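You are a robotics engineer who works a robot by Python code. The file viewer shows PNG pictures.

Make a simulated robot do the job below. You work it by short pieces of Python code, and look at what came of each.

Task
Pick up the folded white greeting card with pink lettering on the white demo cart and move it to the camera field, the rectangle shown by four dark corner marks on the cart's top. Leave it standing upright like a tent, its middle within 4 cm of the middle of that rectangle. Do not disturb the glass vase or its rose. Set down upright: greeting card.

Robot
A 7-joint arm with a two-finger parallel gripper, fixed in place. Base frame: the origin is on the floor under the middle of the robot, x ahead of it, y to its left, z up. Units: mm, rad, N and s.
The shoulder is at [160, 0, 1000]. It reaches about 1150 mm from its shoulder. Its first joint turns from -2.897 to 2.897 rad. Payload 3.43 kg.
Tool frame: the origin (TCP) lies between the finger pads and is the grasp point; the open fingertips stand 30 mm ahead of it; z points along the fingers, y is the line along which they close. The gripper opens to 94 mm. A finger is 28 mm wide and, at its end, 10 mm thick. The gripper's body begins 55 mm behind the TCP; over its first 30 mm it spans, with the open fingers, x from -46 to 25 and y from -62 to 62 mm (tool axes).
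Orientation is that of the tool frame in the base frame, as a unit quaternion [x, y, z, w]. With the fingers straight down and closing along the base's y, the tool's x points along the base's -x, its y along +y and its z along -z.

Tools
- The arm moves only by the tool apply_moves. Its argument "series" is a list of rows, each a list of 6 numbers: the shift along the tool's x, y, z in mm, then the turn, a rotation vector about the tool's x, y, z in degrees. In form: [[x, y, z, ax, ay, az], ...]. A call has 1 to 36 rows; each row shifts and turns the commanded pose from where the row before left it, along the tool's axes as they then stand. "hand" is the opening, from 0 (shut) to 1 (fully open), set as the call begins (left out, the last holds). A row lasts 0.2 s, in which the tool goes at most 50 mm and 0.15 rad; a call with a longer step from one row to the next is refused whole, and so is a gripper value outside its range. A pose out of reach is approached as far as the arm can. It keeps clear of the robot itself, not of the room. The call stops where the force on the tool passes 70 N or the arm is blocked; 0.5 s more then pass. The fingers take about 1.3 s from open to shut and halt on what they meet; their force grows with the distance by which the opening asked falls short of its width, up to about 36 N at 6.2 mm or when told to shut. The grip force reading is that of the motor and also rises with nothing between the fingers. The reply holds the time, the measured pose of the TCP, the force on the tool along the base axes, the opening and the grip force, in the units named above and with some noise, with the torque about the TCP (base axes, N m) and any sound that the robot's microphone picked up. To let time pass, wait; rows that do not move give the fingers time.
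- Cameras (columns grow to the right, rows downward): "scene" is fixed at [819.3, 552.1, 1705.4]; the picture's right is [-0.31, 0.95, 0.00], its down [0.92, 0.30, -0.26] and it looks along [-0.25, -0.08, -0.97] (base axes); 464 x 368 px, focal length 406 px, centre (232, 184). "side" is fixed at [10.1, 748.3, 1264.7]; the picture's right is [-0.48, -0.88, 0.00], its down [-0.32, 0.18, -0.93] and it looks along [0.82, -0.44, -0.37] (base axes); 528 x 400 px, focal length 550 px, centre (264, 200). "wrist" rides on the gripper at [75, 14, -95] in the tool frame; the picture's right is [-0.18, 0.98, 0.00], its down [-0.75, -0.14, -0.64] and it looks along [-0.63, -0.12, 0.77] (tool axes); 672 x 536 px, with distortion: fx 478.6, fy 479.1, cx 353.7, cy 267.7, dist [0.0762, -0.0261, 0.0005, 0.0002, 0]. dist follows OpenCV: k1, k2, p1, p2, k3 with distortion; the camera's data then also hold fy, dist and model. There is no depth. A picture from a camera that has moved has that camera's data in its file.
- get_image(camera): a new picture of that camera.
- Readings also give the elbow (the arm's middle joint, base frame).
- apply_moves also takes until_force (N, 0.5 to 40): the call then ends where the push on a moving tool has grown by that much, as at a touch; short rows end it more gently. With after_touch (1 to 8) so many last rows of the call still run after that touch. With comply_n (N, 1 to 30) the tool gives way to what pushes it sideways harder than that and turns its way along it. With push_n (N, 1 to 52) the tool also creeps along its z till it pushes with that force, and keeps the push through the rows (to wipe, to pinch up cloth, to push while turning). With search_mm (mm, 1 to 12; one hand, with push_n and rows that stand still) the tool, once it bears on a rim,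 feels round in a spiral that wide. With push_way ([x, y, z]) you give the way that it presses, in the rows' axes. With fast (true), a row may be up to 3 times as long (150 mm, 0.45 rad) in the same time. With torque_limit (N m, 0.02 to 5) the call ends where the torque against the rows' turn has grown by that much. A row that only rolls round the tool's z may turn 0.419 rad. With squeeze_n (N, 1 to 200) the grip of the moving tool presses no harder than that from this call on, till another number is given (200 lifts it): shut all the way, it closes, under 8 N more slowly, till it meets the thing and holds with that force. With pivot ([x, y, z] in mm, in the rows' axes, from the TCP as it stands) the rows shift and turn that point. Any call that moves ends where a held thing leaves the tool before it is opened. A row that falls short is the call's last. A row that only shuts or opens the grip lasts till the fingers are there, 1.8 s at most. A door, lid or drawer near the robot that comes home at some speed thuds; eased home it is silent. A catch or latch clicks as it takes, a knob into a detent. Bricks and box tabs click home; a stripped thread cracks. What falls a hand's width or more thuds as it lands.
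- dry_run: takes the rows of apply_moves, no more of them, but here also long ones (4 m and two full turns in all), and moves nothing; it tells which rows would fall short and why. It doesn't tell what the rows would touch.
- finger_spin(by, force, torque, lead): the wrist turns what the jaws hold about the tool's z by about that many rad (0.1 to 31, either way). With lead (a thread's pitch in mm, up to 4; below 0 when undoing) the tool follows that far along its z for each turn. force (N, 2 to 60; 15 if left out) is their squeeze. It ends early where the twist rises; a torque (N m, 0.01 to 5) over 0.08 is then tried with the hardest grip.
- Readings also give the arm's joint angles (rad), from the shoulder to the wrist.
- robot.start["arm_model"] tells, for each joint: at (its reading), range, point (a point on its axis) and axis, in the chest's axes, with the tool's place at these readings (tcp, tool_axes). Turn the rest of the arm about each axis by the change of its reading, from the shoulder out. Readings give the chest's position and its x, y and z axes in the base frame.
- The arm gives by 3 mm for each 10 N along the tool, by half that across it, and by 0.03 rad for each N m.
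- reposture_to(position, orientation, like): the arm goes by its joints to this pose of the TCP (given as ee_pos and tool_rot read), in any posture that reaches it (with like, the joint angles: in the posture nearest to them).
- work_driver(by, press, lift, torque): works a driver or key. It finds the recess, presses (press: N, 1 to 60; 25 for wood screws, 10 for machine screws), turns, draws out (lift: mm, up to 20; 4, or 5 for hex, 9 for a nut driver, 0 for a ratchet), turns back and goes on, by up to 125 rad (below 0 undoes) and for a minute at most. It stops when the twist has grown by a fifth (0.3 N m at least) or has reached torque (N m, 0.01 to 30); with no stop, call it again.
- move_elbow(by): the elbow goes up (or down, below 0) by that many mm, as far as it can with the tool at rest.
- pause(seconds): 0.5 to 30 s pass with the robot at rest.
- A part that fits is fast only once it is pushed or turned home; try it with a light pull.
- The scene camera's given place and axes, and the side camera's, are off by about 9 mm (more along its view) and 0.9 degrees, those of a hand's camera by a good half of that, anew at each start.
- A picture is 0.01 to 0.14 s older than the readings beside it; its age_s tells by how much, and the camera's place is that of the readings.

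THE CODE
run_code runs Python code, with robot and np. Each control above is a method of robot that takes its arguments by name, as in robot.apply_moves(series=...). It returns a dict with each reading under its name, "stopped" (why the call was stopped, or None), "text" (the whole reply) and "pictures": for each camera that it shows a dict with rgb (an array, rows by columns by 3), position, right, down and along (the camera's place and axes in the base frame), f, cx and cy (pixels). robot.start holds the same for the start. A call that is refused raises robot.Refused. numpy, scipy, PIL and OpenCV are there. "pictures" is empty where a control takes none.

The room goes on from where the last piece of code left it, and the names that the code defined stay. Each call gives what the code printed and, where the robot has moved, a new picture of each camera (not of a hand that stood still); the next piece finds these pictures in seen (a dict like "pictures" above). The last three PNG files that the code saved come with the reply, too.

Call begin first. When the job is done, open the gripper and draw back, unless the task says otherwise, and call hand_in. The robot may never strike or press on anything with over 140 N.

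Request:
begin()

```text
The code runs in /workdir/runs/start0.
clock: 0.0
ee_pos: [438.0, 307.5, 1077.7]
tool_rot: [0.0, 1.0, 0.0, 0.0]
force: [-1.0, 0.5, 0.2]
torque: [0.01, -0.03, 0.0]
gripper_width: 94.0
grasp_force: 0.1
joint angles: [-0.827, -0.033, 0.01, 2.204, 0.0, 0.97, 0.838]
elbow: [177.5, 20.6, 1498.0]
chest position: [160.8, -0.6, 998.4]
chest axes: [[1.0, 0.0, -0.0004], [0.0, 1.0, 0.0], [0.0004, 0.0, 1.0]]
at 0 s; pictures: scene, wrist, side
```

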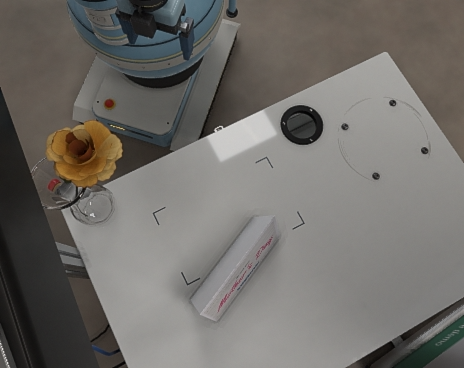

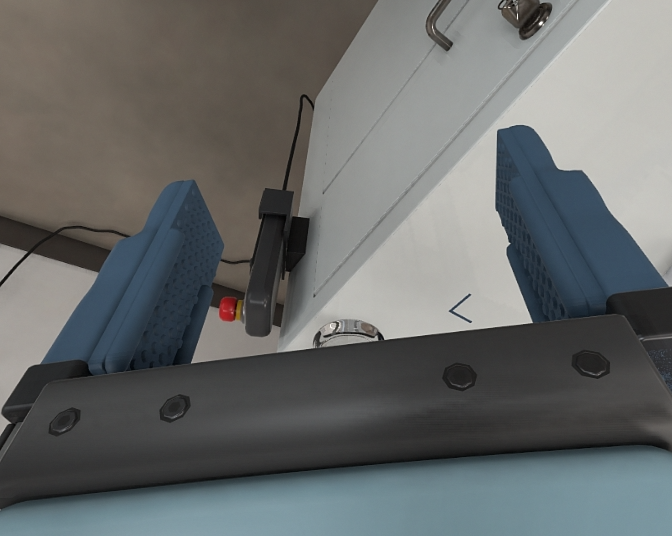

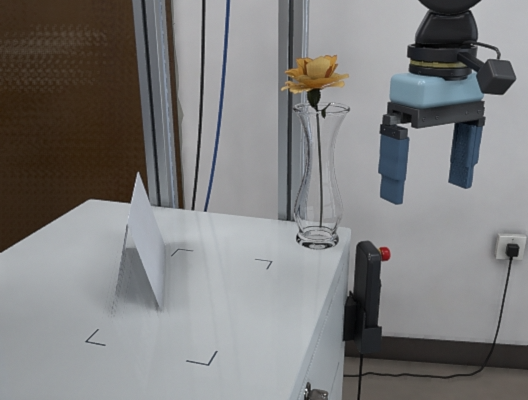

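```python
from PIL import Image
import cv2
S=robot.start
print({k:v for k,v in S.items() if k not in('pictures','text')})
for n,p in S['pictures'].items():
    print(n,{k:v for k,v in p.items() if k!='rgb'})
def up(p,name,box=None,s=3):
    im=Image.fromarray(p['rgb'])
    if box: im=im.crop(box)
    im=im.resize((im.width*s,im.height*s),Image.BICUBIC); im.save(name)
up(S['pictures']['scene'],'a.png',(120,130,340,340),5)
up(S['pictures']['side'],'b.png',(60,150,300,390),5)
```

```text
{'stopped': None, 'clock': 0.0, 'ee_pos': [438.0, 307.5, 1077.7], 'tool_rot': [0.0, 1.0, 0.0, 0.0], 'force': [-1.0, 0.5, 0.2], 'torque': [0.01, -0.03, 0.0], 'gripper_width': 94.0, 'grasp_force': 0.1, 'joint angles': [-0.827, -0.033, 0.01, 2.204, 0.0, 0.97, 0.838], 'elbow': [177.5, 20.6, 1498.0], 'chest position': [160.8, -0.6, 998.4], 'chest axes': [[1.0, 0.0, -0.0004], [0.0, 1.0, 0.0], [0.0004, 0.0, 1.0]], 'arm_model': {'at': [-0.82694, -0.03334, 0.0103, 2.20453, 0.00035, 0.97023, 0.83689], 'range': [[-2.86234, 2.86234], [-1.46608, 2.05949], [-2.56563, 2.56563], [0.03491, 2.56563], [-2.86234, 2.86234], [-2.00713, 2.00713], [-3.00197, 3.00197]], 'point': [[-0.3, 0.0, -158.5], [-0.4, 0.0, 1.5], [-3.8, -3.7, 150.9], [16.9, 19.6, 500.9], [111.2, 124.2, 456.4], [277.3, 308.3, 286.7], [277.3, 308.3, 216.7]], 'axis': [[0.0004, 0.0, -1.0], [-0.7358, 0.6772, -0.0003], [-0.0229, -0.0245, 0.9994], [-0.7428, 0.6696, -0.0006], [0.5528, 0.6127, -0.5649], [-0.7426, 0.6697, -0.0003], [0.0005, 0.0001, -1.0]], 'slides': [False, False, False, False, False, False, False], 'tcp': [277.4, 308.3, 81.7], 'tool_axes': [[-1.0, -0.0001, -0.0005], [-0.0001, 1.0, 0.0001], [0.0005, 0.0001, -1.0]]}}
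scene {'position': array([ 819.3,  552.1, 1705.4]), 'right': array([-0.3148,  0.9492,  0.    ]), 'down': array([ 0.9163,  0.3039, -0.2607]), 'along': array([-0.2475, -0.0821, -0.9654]), 'f': 405.5, 'cx': 232.0, 'cy': 184.0, 'age_s': 0.056}
wrist {'position': array([ 362.9,  324.3, 1174.3]), 'right': array([ 1.843e-01,  9.828e-01, -6.000e-04]), 'down': array([ 0.7537, -0.141 ,  0.6419]), 'along': array([ 0.6308, -0.1188, -0.7668]), 'f': 478.6, 'cx': 353.7, 'cy': 267.7, 'fy': 479.1, 'dist': array([ 0.0762, -0.0261,  0.0005,  0.0002,  0.    ]), 'model': 'radial', 'age_s': 0.034}
side {'position': array([  10.1,  748.3, 1264.7]), 'right': array([-0.4781, -0.8783,  0.    ]), 'down': array([-0.3225,  0.1755, -0.9302]), 'along': array([ 0.817 , -0.4447, -0.3671]), 'f': 549.5, 'cx': 264.0, 'cy': 200.0, 'age_s': 0.041}
at 0 s; pictures: a.png, b.png
```

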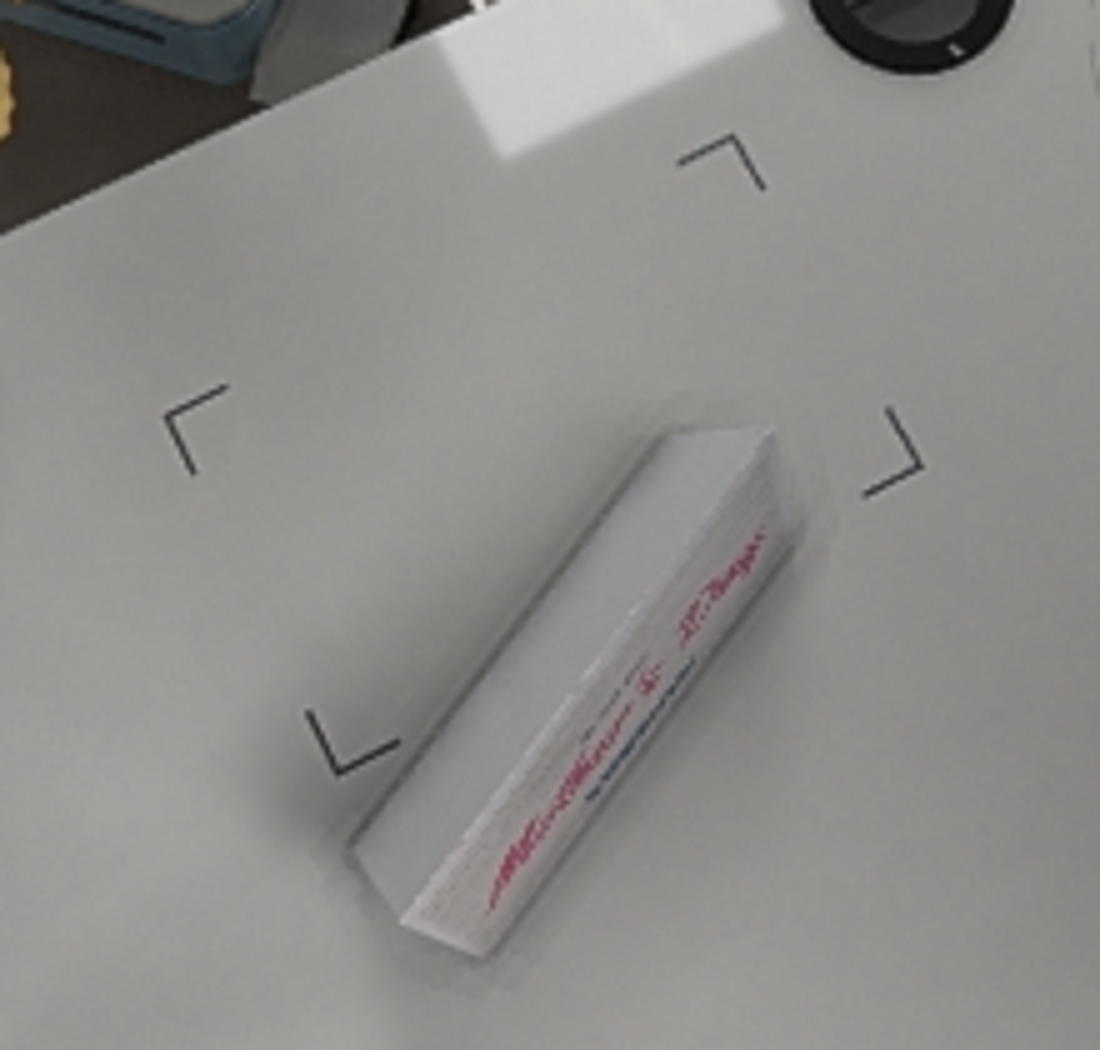

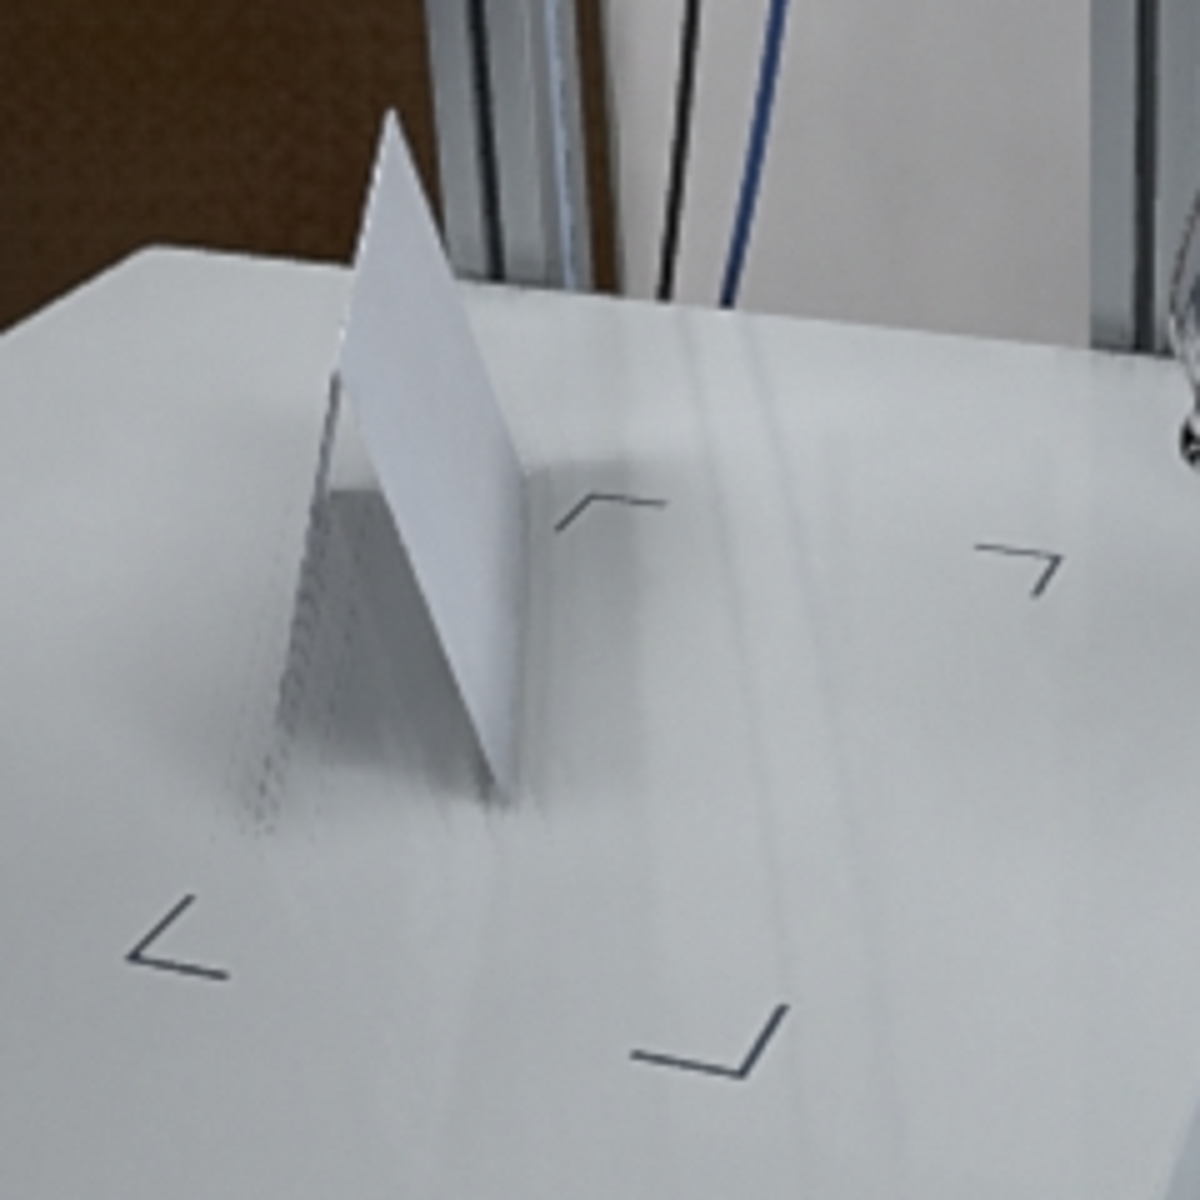

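```python
def ray(p,u,v):
    if 'dist' in p:
        K=np.array([[p['f'],0,p['cx']],[0,p['fy'],p['cy']],[0,0,1]])
        x,y=cv2.undistortPoints(np.array([[[u,v]]],float),K,np.array(p['dist']))[0,0]
    else: x,y=(u-p['cx'])/p['f'],(v-p['cy'])/p['f']
    d=np.array(p['along'])+x*np.array(p['right'])+y*np.array(p['down'])
    return np.array(p['position'],float),d/np.linalg.norm(d)
def tri(rs):
    A=sum(np.eye(3)-np.outer(d,d) for o,d in rs); b=sum((np.eye(3)-np.outer(d,d))@o for o,d in rs)
    X=np.linalg.solve(A,b); return X,[round(float(np.linalg.norm(np.cross(X-o,d))),1) for o,d in rs]
def onz(r,z):
    o,d=r; return o+d*(z-o[2])/d[2]
def proj(p,X):
    v=np.array(X,float)-p['position']; c=np.array([v@p['right'],v@p['down'],v@p['along']])
    if 'dist' in p:
        K=np.array([[p['f'],0,p['cx']],[0,p['fy'],p['cy']],[0,0,1]])
        return cv2.projectPoints(c[None],np.zeros(3),np.zeros(3),K,np.array(p['dist']))[0][0,0]
    return np.array([p['cx']+p['f']*c[0]/c[2],p['cy']+p['f']*c[1]/c[2]])
sc,sd=S['pictures']['scene'],S['pictures']['side']
rsc=lambda u,v:ray(sc,120+u/5-.5,130+v/5-.5)
rsd=lambda u,v:ray(sd,60+u/5-.5,150+v/5-.5)
np.set_printoptions(precision=1,suppress=True)
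for n,a,b in [('A',(165,416),(1060,557)),('B',(733,135),(743,1077)),('C',(923,466),(128,958)),('D',(338,773),(592,495)),
  ('r1',(775,428),(338,368)),('r2',(402,921),(391,108)),('b1',(668,432),(508,800)),('b2',(349,851),(528,475)),('b3',(803,540),(258,830))]:
    print(n,*tri([rsc(*a),rsd(*b)]))
print('vase',*tri([ray(sc,93,205),ray(sd,317,240)]))
print('rose',*tri([ray(sc,84,150),ray(sd,315,70)]))
```

```text
A [715.5 341.8 837.1] [7.7, 7.7]
B [515.  539.9 839.3] [9.1, 9.1]
C [631.7 661.  839.8] [7.9, 7.9]
D [832.5 463.8 836.6] [6.5, 6.5]
r1 [664.9 587.6 975.9] [5.5, 5.5]
r2 [869.4 514.4 974.8] [4.3, 4.3]
b1 [653.4 552.4 841.9] [8.3, 8.3]
b2 [860.2 478.1 835.5] [5.9, 5.9]
b3 [678.1 618.9 837.8] [5.6, 5.6]
vase [744.5 222.4 840.1] [16.5, 16.5]
rose [ 696.8  286.1 1146.8] [2.8, 2.8]
at 0 s; pictures: none, as the robot has not moved
```

```python
from scipy.spatial.transform import Rotation as Rot
cmdP=np.array(S['ee_pos'],float); cmdR=Rot.from_quat(S['tool_rot'])
R0=Rot.from_quat([0,1,0,0])
def Ryaw(deg): return Rot.from_euler('z',deg,degrees=True)*R0
def rows_to(P,R,step=25,astep=5,P0=None,Rs=None):
    P0=cmdP if P0 is None else P0; Rs=cmdR if Rs is None else Rs
    P=np.array(P,float); dv=(Rs.inv()*R).as_rotvec()
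    n=int(max(1,np.ceil(np.linalg.norm(P-P0)/step),np.ceil(np.degrees(np.linalg.norm(dv))/astep)))
    rows=[]
    for i in range(n):
        Ri=Rs*Rot.from_rotvec(dv*i/n)
        rows.append([*map(float,Ri.inv().apply((P-P0)/n)),*map(float,np.degrees(dv/n))])
    return rows
def show(r):
    print({k:r[k] for k in ('stopped','clock','ee_pos','tool_rot','force','torque','gripper_width','grasp_force','elbow','joint angles') if k in r})
def go(P,R=None,step=25,astep=5,**kw):
    global cmdP,cmdR,last
    R=cmdR if R is None else R
    rows=rows_to(P,R,step,astep)
    r=robot.apply_moves(series=rows,**kw); last=r
    if r['stopped']:
        cmdP=np.array(r['ee_pos'],float); cmdR=Rot.from_quat(r['tool_rot']); print(r['text'])
    else: cmdP=np.array(P,float); cmdR=R
    show(r); return r
print(robot.dry_run(series=rows_to([470,540,1130],Ryaw(-20)))['text'])
r=go([470,540,1130],Ryaw(-20))
```

```text
every row is in reach
{'stopped': None, 'clock': 3.1, 'ee_pos': [470.0, 541.4, 1132.0], 'tool_rot': [0.175, 0.985, 0.0, 0.002], 'force': [-0.3, -0.8, 0.0], 'torque': [0.0, 0.02, -0.02], 'gripper_width': 94.0, 'grasp_force': 0.0, 'elbow': [267.2, 165.2, 1460.0], 'joint angles': [-0.977, 0.319, 0.098, 1.625, -0.037, 1.199, 1.435]}
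at 3 s; pictures: scene, wrist, side
```

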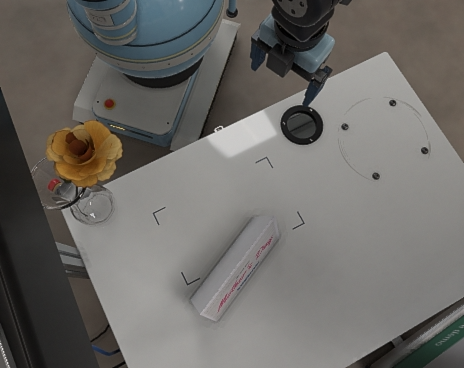

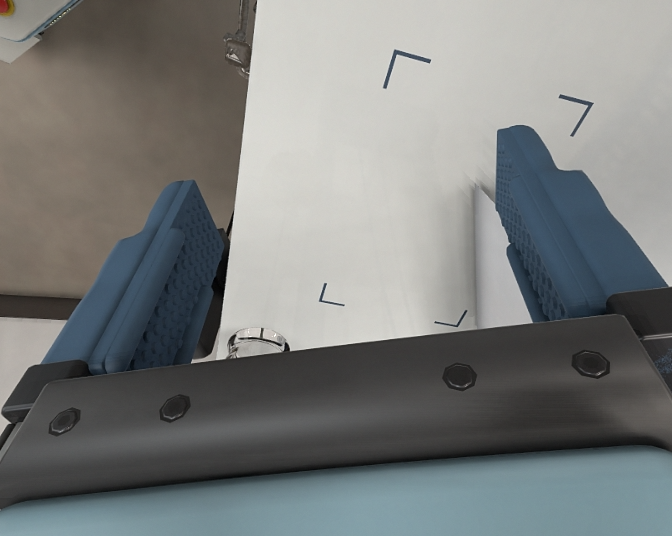

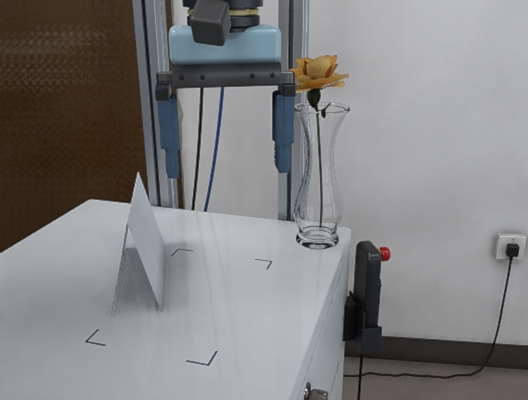

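```python
W1=seen['wrist']
r=go([620,604,1110])
W2=r['pictures'].get('wrist')
print(list(r['pictures']))
```

```text
{'stopped': None, 'clock': 5.0, 'ee_pos': [618.9, 604.9, 1112.5], 'tool_rot': [0.175, 0.985, 0.0, 0.001], 'force': [-0.3, 0.0, 1.4], 'torque': [-0.03, 0.02, -0.02], 'gripper_width': 94.0, 'grasp_force': 0.0, 'elbow': [360.1, 246.1, 1382.3], 'joint angles': [-0.883, 0.607, 0.068, 1.21, -0.044, 1.325, 1.302]}
[]
at 5 s; pictures: scene, wrist, side
```

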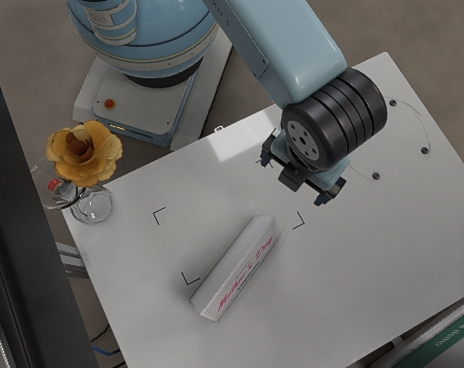

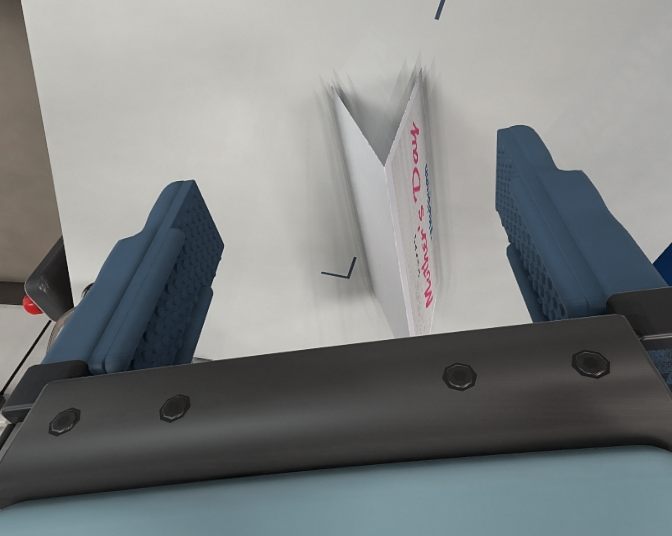

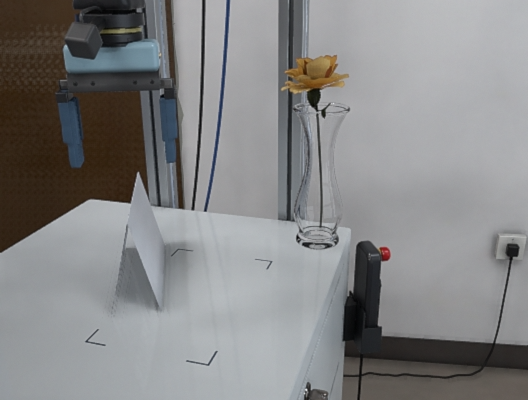

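```python
W2=seen['wrist']; SC2=seen['scene']; SD2=seen['side']
up(W2,'a.png',(300,40,480,350),4)
r=go([767,551,1090])
```

```text
{'stopped': None, 'clock': 6.8, 'ee_pos': [767.8, 552.5, 1089.5], 'tool_rot': [0.175, 0.985, 0.0, 0.001], 'force': [-0.3, -0.4, -0.3], 'torque': [0.01, -0.01, 0.01], 'gripper_width': 94.0, 'grasp_force': 0.2, 'elbow': [446.4, 248.8, 1326.4], 'joint angles': [-0.716, 0.771, 0.047, 0.965, -0.035, 1.405, 1.108]}
at 7 s; pictures: scene, wrist, side, a.png
```

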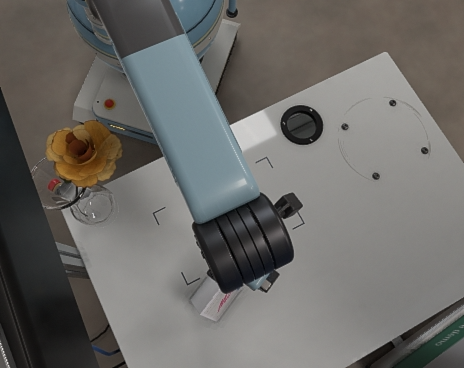

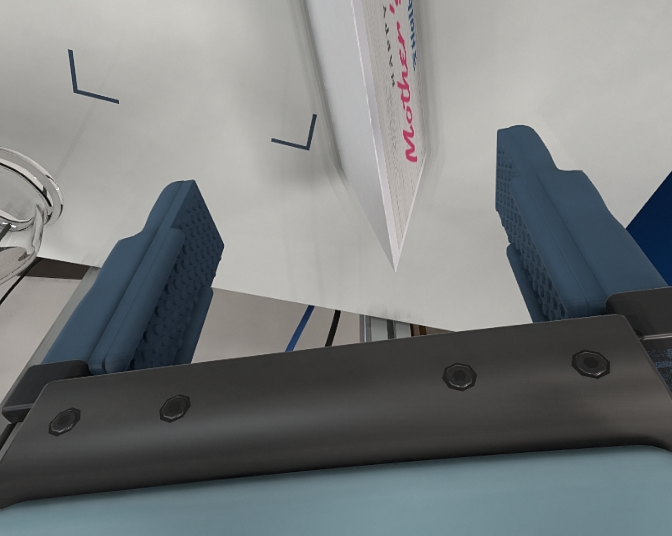

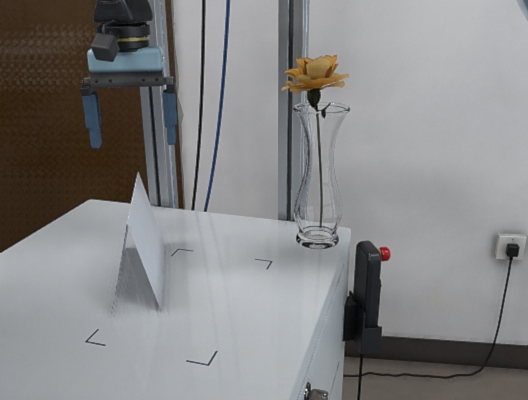

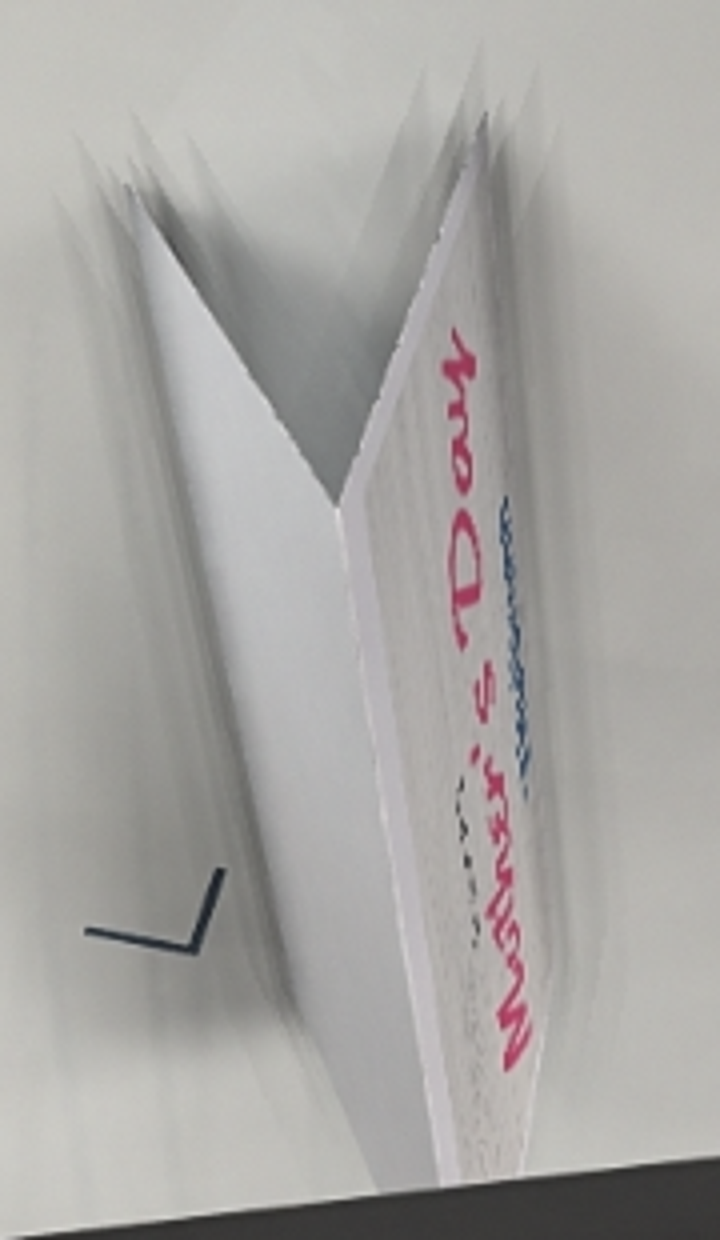

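```python
W3=seen['wrist']
from scipy.optimize import least_squares
cs=lambda u,v:(120+u/5-.5,130+v/5-.5)
cd=lambda u,v:(60+u/5-.5,150+v/5-.5)
cw=lambda u,v:(300+u/4-.5,40+v/4-.5)
obs=[]
for n,a,b in [('A',(165,416),(1060,557)),('B',(733,135),(743,1077)),('C',(923,466),(128,958)),('D',(338,773),(592,495)),
  ('r1',(775,428),(338,368)),('r2',(402,921),(391,108)),('b1',(668,432),(508,800)),('b2',(349,851),(528,475)),('b3',(803,540),(258,830))]:
    obs+=[(n,0,sc,cs(*a)),(n,1,sd,cd(*b))]
obs+=[('b4',0,sc,cs(482,958))]
obs+=[('B',2,W1,(395,50.5)),('C',2,W1,(592,103)),('A',2,W1,(320,301)),('D',2,W1,(457.5,325)),
 ('D',2,W2,cw(194,951)),('r1',2,W2,cw(338,508)),('b1',2,W2,cw(128,183)),('b3',2,W2,cw(486,113)),
 ('A',2,W3,(74.5,92)),('D',2,W3,(309,148)),('r2',2,W3,(395.5,271))]
names=['A','B','C','D','b1','b2','b3','b4','r1','r2']
def corr(p,e):
    M=np.array([p['right'],p['down'],p['along']]).T
    M2=M@Rot.from_rotvec(e[3:]).as_matrix(); q=dict(p)
    q['position']=p['position']+M@e[:3]; q['right'],q['down'],q['along']=M2.T; return q
def unpack(x):
    E=x[:18].reshape(3,6); zt,zr=x[18:20]; XY=x[20:].reshape(-1,2)
    return E,{n:np.array([*XY[i],zr if n[0]=='r' else zt]) for i,n in enumerate(names)}
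def res(x):
    E,P=unpack(x); o=[]
    for n,c,p,uv in obs: o+=list((proj(corr(p,E[c]),P[n])-uv)/(0.6 if c<2 else 1.2)/(2 if n[0]=='b' else 1))
    for c in range(3):
        k=1 if c<2 else .55
        o+=list(E[c,:3]/(6*k))+list(E[c,3:]/(0.01*k))
    return np.array(o)
x0=np.r_[np.zeros(18),838,975,715,341,515,540,631,661,832,463,653,552,860,478,678,619,885,545,665,588,869,514]
f=least_squares(res,x0); E,P=unpack(f.x)
np.set_printoptions(precision=3,suppress=True)
print(E); print(np.round(f.fun,1))
for n in names: print(n,P[n].round(1))
Cf=sum(P[n] for n in 'ABCD')/4; Cr=(P['r1']+P['r2'])/2; d=P['r2']-P['r1']
print('field',Cf,'ridge',Cr,np.linalg.norm(d),np.degrees(np.arctan2(d[1],d[0])),'base mid',sum(P[n] for n in['b1','b2','b3','b4'])/4)
for pw,n in((W2,'r1'),(W3,'r2')):
    print(n,onz(ray(pw,*[o[3] for o in obs if o[0]==n and o[2] is pw][0]),Cr[2]))
```

```text
[[-2.229  1.655  4.844 -0.01   0.017  0.014]
 [-1.936  0.723 -1.739  0.002  0.002  0.001]
 [-0.198  1.015 -1.201 -0.01  -0.    -0.001]]
[ 0.3  0.   0.1  0.2  0.6  0.3 -0.2  0.   0.4  0.5  0.6  0.   0.6 -0.1
  0.1 -0.2 -0.7 -0.4 -0.5 -0.3 -0.7 -0.1  0.  -0.   0.1  0.9  0.3  1.2
  0.1 -0.2 -0.1 -0.5 -0.6 -0.8 -0.3 -0.3  0.  -0.  -0.7  0.2  0.2 -0.2
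 -0.7  0.2 -0.1  0.9  0.9  0.2  0.1 -0.2 -0.2  0.3  0.4  0.   0.4 -0.
 -0.8 -0.2  0.4 -0.4 -0.4  0.3  0.8 -1.   1.7  1.4 -0.3  0.1 -0.3  0.2
  0.2  0.1 -0.1  0.3 -0.4 -1.8 -0.1 -0.2]
A [715.4 350.5 837.5]
B [519.3 549.  837.5]
C [638.8 668.5 837.5]
D [834.3 470.2 837.5]
b1 [659.3 559.8 837.5]
b2 [862.  484.  837.5]
b3 [682.9 624.9 837.5]
b4 [885.9 548.6 837.5]
r1 [670.  593.2 975.5]
r2 [872.2 518.4 975.5]
field [676.953 509.538 837.484] ridge [771.111 555.812 975.533] 215.61521713593757 -20.286041099112968 base mid [772.531 554.314 837.484]
r1 [666.898 595.174 975.533]
r2 [868.126 520.5   975.533]
at 7 s; pictures: none, as the robot has not moved
```

```python
r=go([771,554.5,1020],Ryaw(-20.3),step=15)
r=robot.apply_moves(series=[[0]*6]*2,hand=0.6); show(r)
```

```text
{'stopped': None, 'clock': 8.3, 'ee_pos': [769.6, 554.8, 1019.9], 'tool_rot': [0.175, 0.985, 0.0, 0.002], 'force': [-0.6, -0.5, 0.1], 'torque': [0.01, 0.01, 0.02], 'gripper_width': 94.0, 'grasp_force': 0.0, 'elbow': [451.7, 257.0, 1315.0], 'joint angles': [-0.717, 0.805, 0.044, 1.063, -0.037, 1.274, 1.11]}
{'stopped': None, 'clock': 9.3, 'ee_pos': [770.9, 554.8, 1019.7], 'tool_rot': [0.175, 0.985, 0.0, 0.001], 'force': [1.0, 0.5, 0.7], 'torque': [-0.01, 0.01, -0.01], 'gripper_width': 56.0, 'grasp_force': 0.0, 'elbow': [451.7, 257.0, 1315.0], 'joint angles': [-0.717, 0.806, 0.044, 1.059, -0.037, 1.276, 1.11]}
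at 9 s; pictures: scene, wrist, side
```

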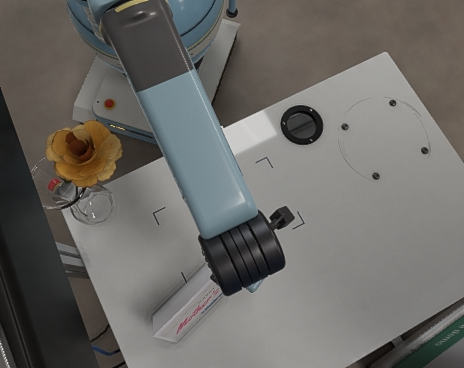

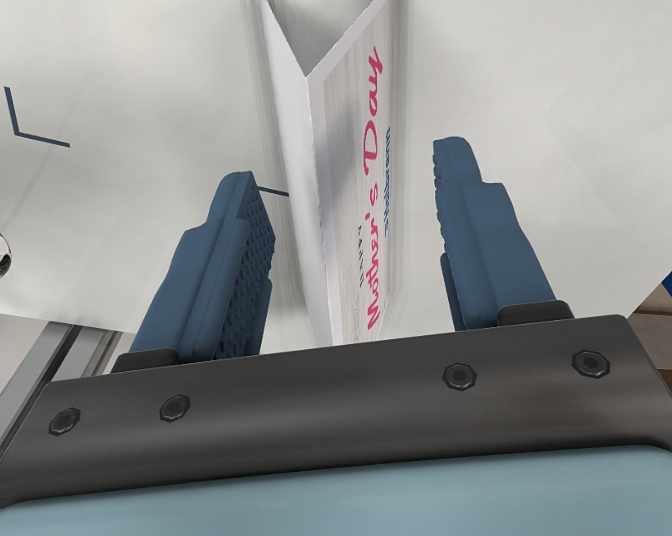

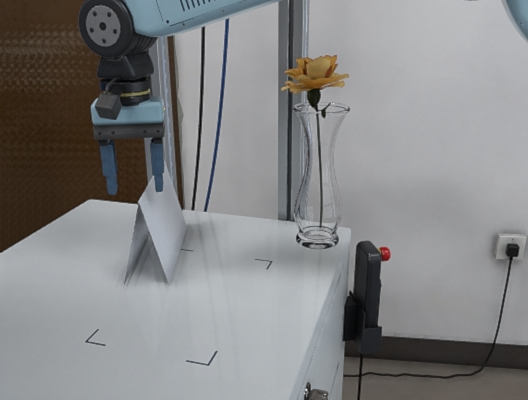

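```python
W4=seen['wrist']; SC4=seen['scene']; SD4=seen['side']
r=go([771,554.5,1090],step=20)
r=robot.pause(seconds=2); print(r['text'])
SC5=robot.get_image(camera='scene')['pictures']['scene']; SD5=robot.get_image(camera='side')['pictures']['side']; W5=robot.get_image(camera='wrist')['pictures']['wrist']
up(SC5,'a.png',(120,230,260,368),7)
up(SD5,'b.png',(90,150,230,310),7)
up(SD4,'c.png',(90,150,230,310),7)
```

```text
{'stopped': None, 'clock': 10.6, 'ee_pos': [770.6, 556.7, 1091.0], 'tool_rot': [0.175, 0.985, 0.0, 0.001], 'force': [0.3, 0.5, 0.6], 'torque': [-0.01, 0.05, 0.02], 'gripper_width': 56.0, 'grasp_force': 0.1, 'elbow': [444.8, 254.8, 1322.1], 'joint angles': [-0.721, 0.78, 0.044, 0.942, -0.033, 1.417, 1.108]}
clock: 12.6
ee_pos: [770.1, 556.2, 1091.2]
tool_rot: [0.175, 0.985, 0.0, 0.001]
force: [-0.6, 0.4, 0.3]
mean force: [0.02, 0.01, -0.11]
torque: [0.01, 0.03, -0.01]
gripper_width: 56.0
grasp_force: 0.1
joint angles: [-0.721, 0.778, 0.044, 0.946, -0.033, 1.415, 1.108]
elbow: [445.2, 252.4, 1324.6]
chest position: [161.1, -0.6, 998.3]
chest axes: [[1.0, 0.0, -0.0007], [0.0, 1.0, -0.0001], [0.0007, 0.0001, 1.0]]
at 13 s; pictures: scene, wrist, side, a.png, b.png, c.png
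```

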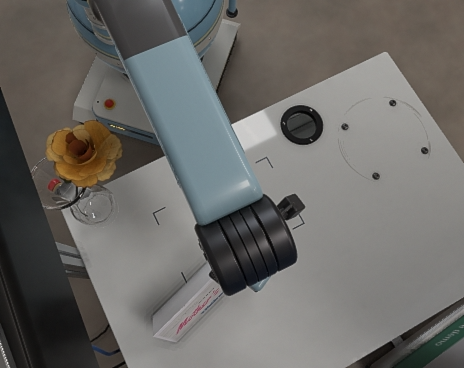

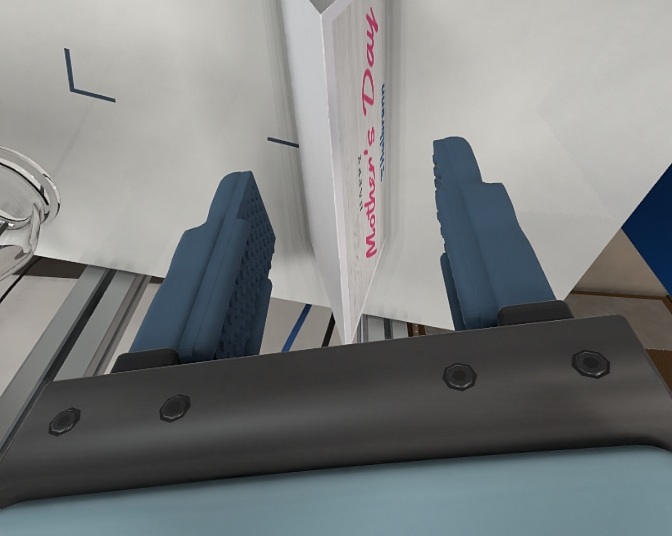

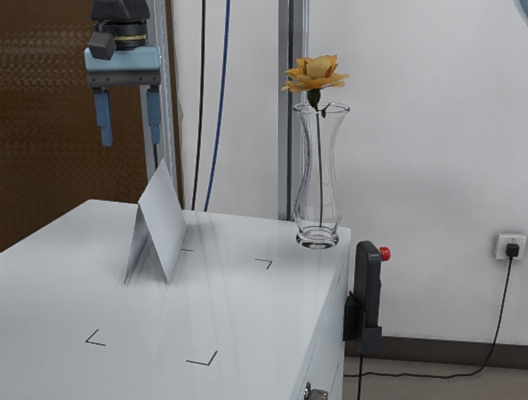

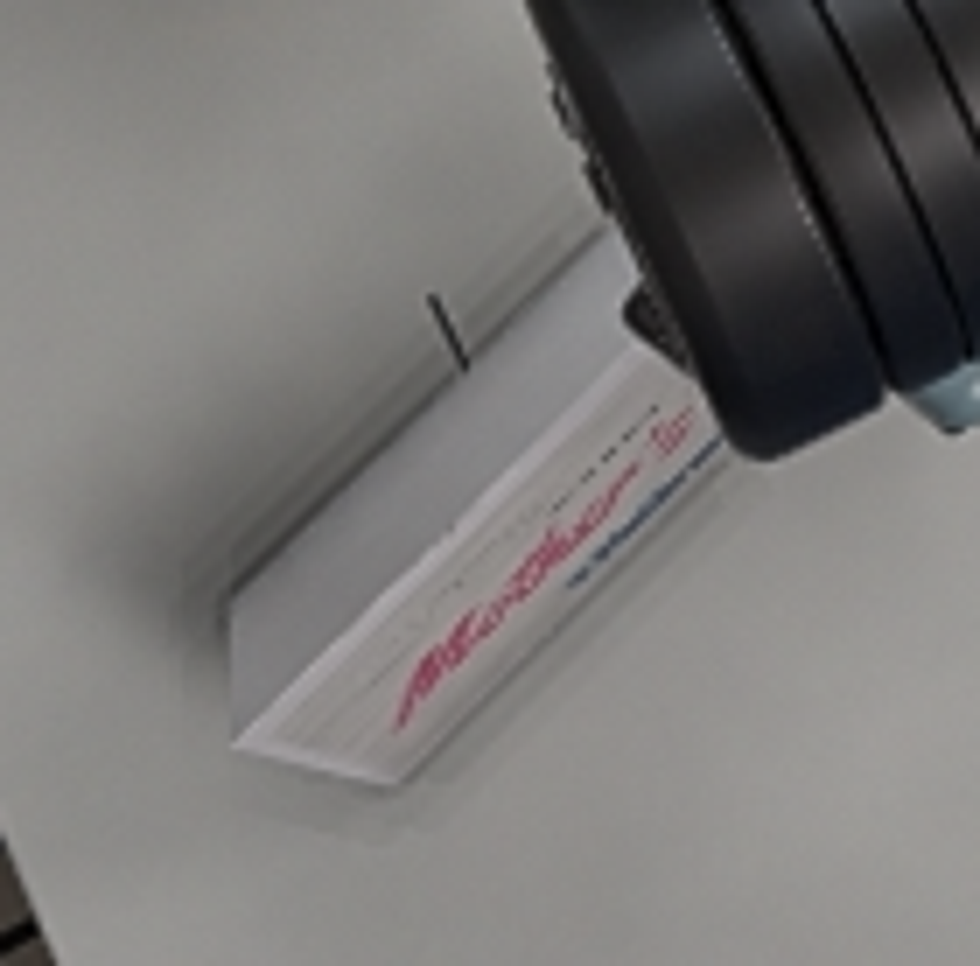

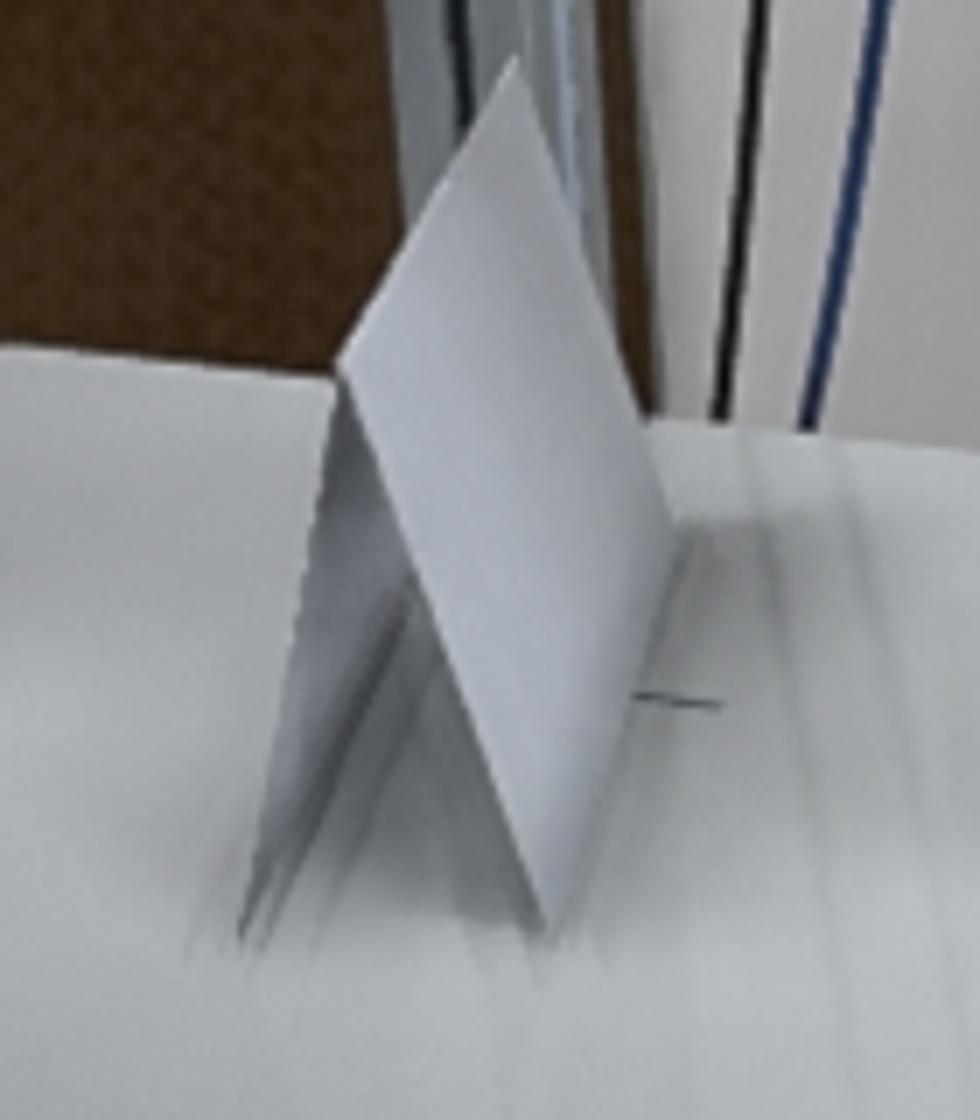

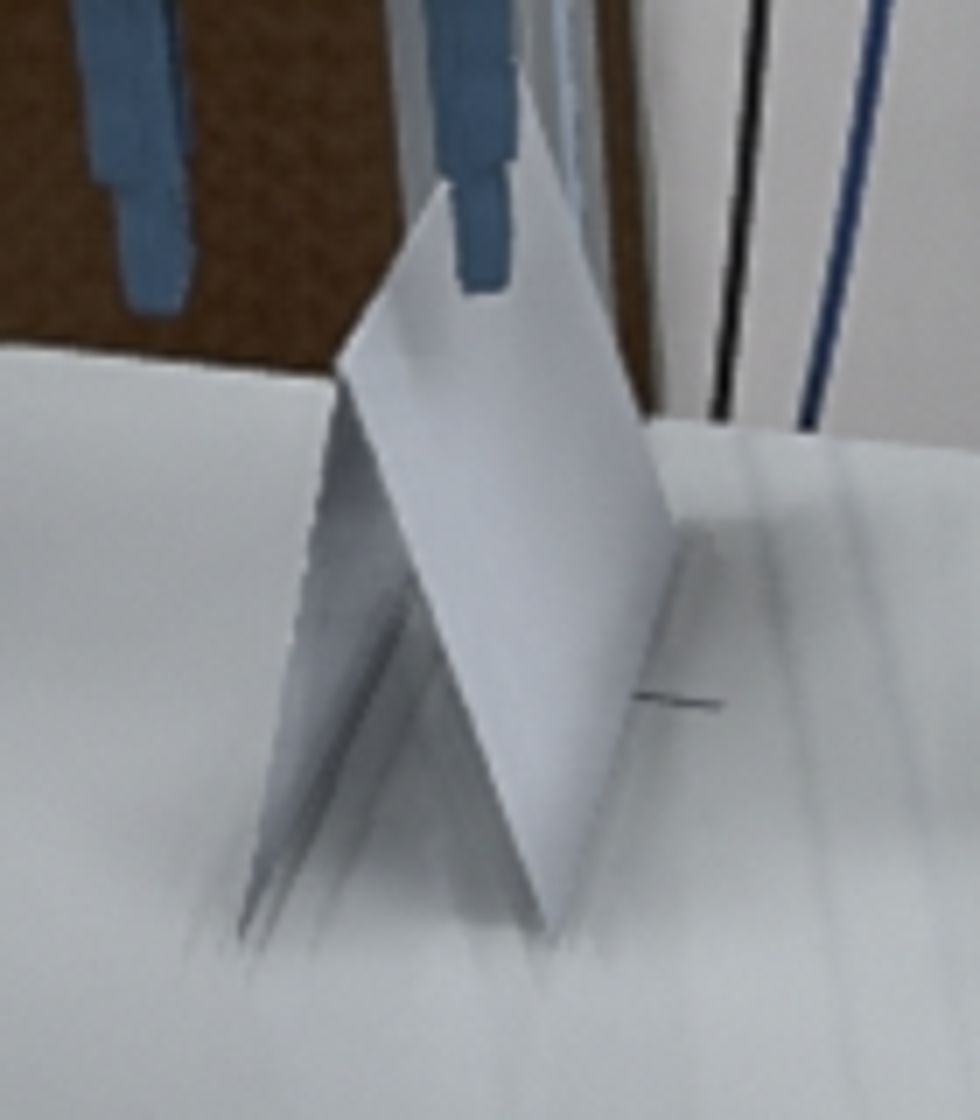

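```python
np.set_printoptions(precision=1,suppress=True)
csc=lambda u,v:ray(corr(sc,E[0]),120+u/7-.5,230+v/7-.5)
csd=lambda u,v:ray(corr(sd,E[1]),90+u/7-.5,150+v/7-.5)
r2n,e=tri([csc(233,745),csd(516,55)]); print(r2n,e)
r1n,e=tri([ray(corr(W4,E[2]),306,77),ray(corr(W5,E[2]),321,14),csd(337,362)]); print(r1n,e)
print(onz(ray(corr(W4,E[2]),306,77),975.5),onz(ray(corr(W5,E[2]),321,14),975.5),onz(ray(corr(W5,E[2]),346,344),975.5),onz(ray(corr(W4,E[2]),332,344),975.5))
print(onz(csc(233,600),837.5),onz(csc(397,785),837.5),onz(csd(550,935),837.5),onz(csd(242,935),837.5))
d=r2n-r1n; print((r1n+r2n)/2,np.linalg.norm(d),np.degrees(np.arctan2(d[1],d[0])))
```

```text
[929.4 454.7 974.7] [0.1, 0.1]
[739.8 558.  975.1] [0.3, 0.2, 0.0]
[739.9 557.9 975.5] [739.7 558.3 975.5] [916.  462.5 975.5] [842.2 501.8 975.5]
[913.  423.2 837.5] [946.4 485.  837.5] [728.8 525.4 837.5] [761.3 584.7 837.5]
[834.6 506.4 974.9] 215.92848267801517 -28.58665027960263
at 13 s; pictures: none, as the robot has not moved
```

```python
G=(r1n+r2n)/2
r=go([G[0],G[1],1075],Ryaw(-28.6),step=20,hand=0.8)
r=go([G[0],G[1],1020],step=12)
```

```text
{'stopped': None, 'clock': 14.5, 'ee_pos': [833.1, 508.2, 1075.9], 'tool_rot': [0.246, 0.969, 0.0, -0.001], 'force': [0.3, 0.6, -0.2], 'torque': [-0.01, 0.01, 0.02], 'gripper_width': 75.1, 'grasp_force': 0.0, 'elbow': [482.2, 241.8, 1299.3], 'joint angles': [-0.642, 0.84, 0.01, 0.869, -0.007, 1.435, 1.148]}
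{'stopped': None, 'clock': 15.9, 'ee_pos': [833.2, 507.7, 1019.8], 'tool_rot': [0.247, 0.969, -0.001, -0.003], 'force': [0.1, 0.5, 0.0], 'torque': [-0.02, 0.03, 0.01], 'gripper_width': 75.1, 'grasp_force': 0.1, 'elbow': [484.5, 243.2, 1293.9], 'joint angles': [-0.642, 0.857, 0.009, 0.962, -0.005, 1.326, 1.147]}
at 16 s; pictures: scene, wrist, side
```

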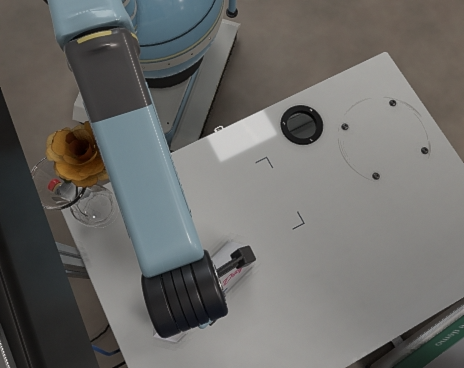

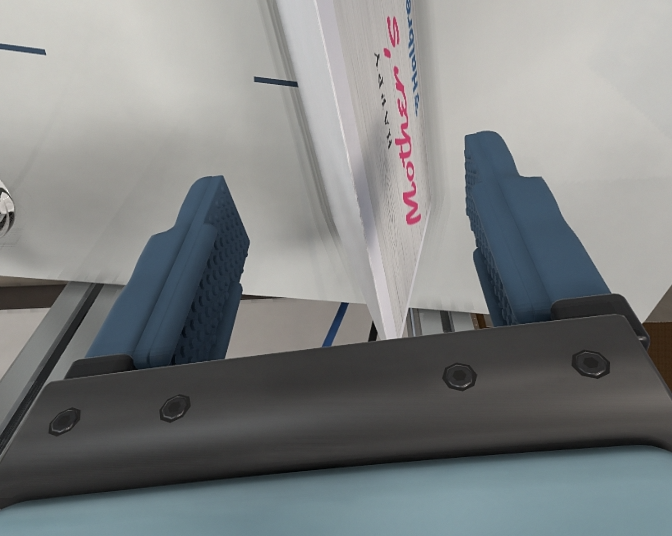

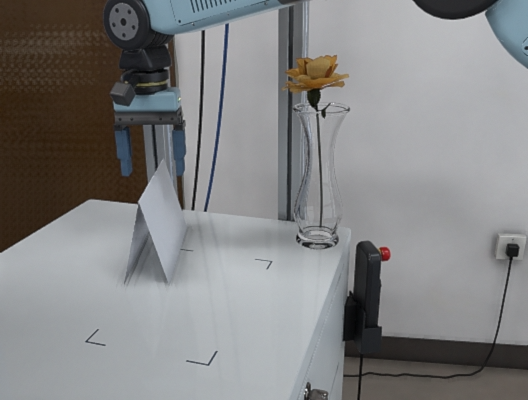

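```python
W6=seen['wrist']; SD6=seen['side']; SC6=seen['scene']
sdc=corr(sd,E[1]); scc=corr(sc,E[0])
print('rose',tri([ray(scc,84,150),ray(sdc,315,70)]), tri([ray(scc,80,148),ray(sdc,316,55)]))
# forearm lower edge in the arm's plane
n=np.array([-0.602,0.798,0]); o0=np.array([160,0,0])
for uv in [(170,35),(220,19),(270,4),(455,18)]:
    o,d=ray(sdc,*uv); X=o+d*((o0-o)@n)/(d@n); print(uv,X)
im=W6['rgb'].copy(); wc=corr(W6,E[2])
for t in np.linspace(0,1,21):
    u,v=proj(wc,r1n+(r2n-r1n)*t); cv2.circle(im,(int(round(u)),int(round(v))),2,(0,255,0),-1)
ee=np.array(last['ee_pos'])
for z in (990,975,960):
    u,v=proj(wc,[ee[0],ee[1],z]); cv2.circle(im,(int(round(u)),int(round(v))),2,(255,0,0),-1)
Image.fromarray(im).resize((1344,1072)).save('a.png')
up(SD6,'b.png',(80,0,400,300),3)
```

```text
rose (array([ 695. ,  293.6, 1146.3]), [3.0, 3.0]) (array([ 697. ,  294. , 1166.4]), [5.5, 5.5])
(170, 35) [ 791.5  476.4 1197.3]
(220, 19) [ 726.  427. 1221.]
(270, 4) [ 666.9  382.4 1241.1]
(455, 18) [ 483.   243.7 1229. ]
at 16 s; pictures: a.png, b.png
```

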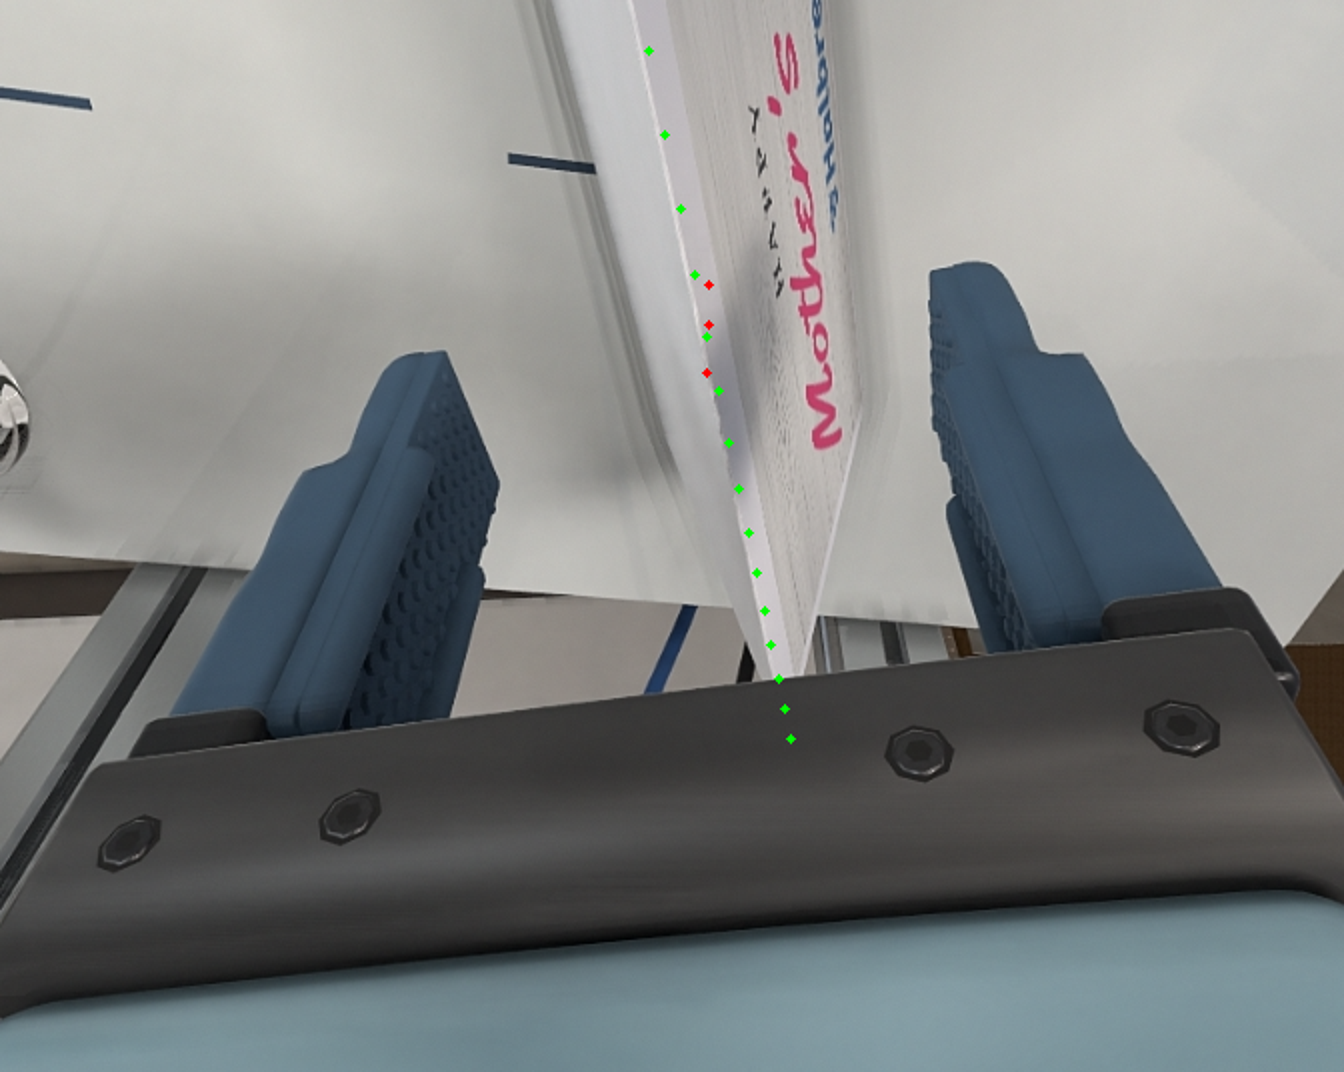

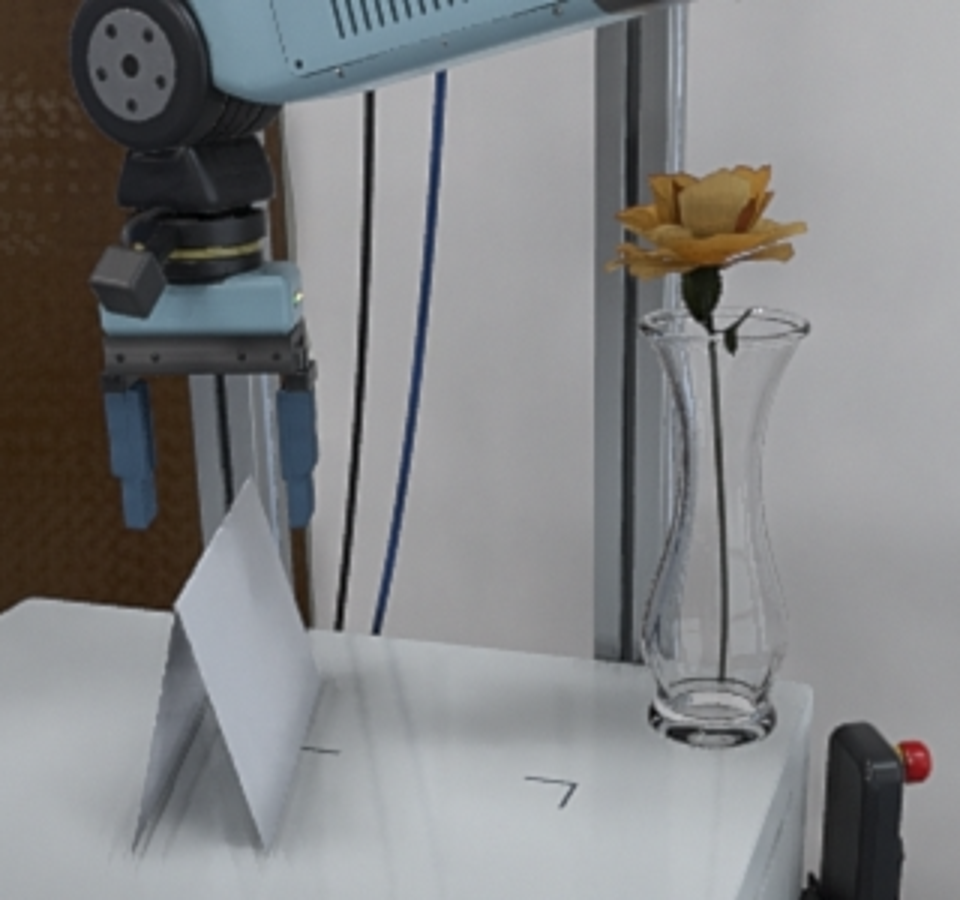

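```python
r=go([G[0],G[1]-0.5,968],step=8,until_force=5)
```

```text
{'stopped': None, 'clock': 18.4, 'ee_pos': [833.4, 508.3, 968.4], 'tool_rot': [0.247, 0.969, -0.002, -0.003], 'force': [-0.3, 0.2, -0.3], 'torque': [0.02, 0.0, 0.01], 'gripper_width': 75.1, 'grasp_force': 0.2, 'elbow': [491.0, 247.3, 1283.6], 'joint angles': [-0.642, 0.883, 0.007, 1.025, -0.005, 1.236, 1.147]}
at 18 s; pictures: scene, wrist, side
```

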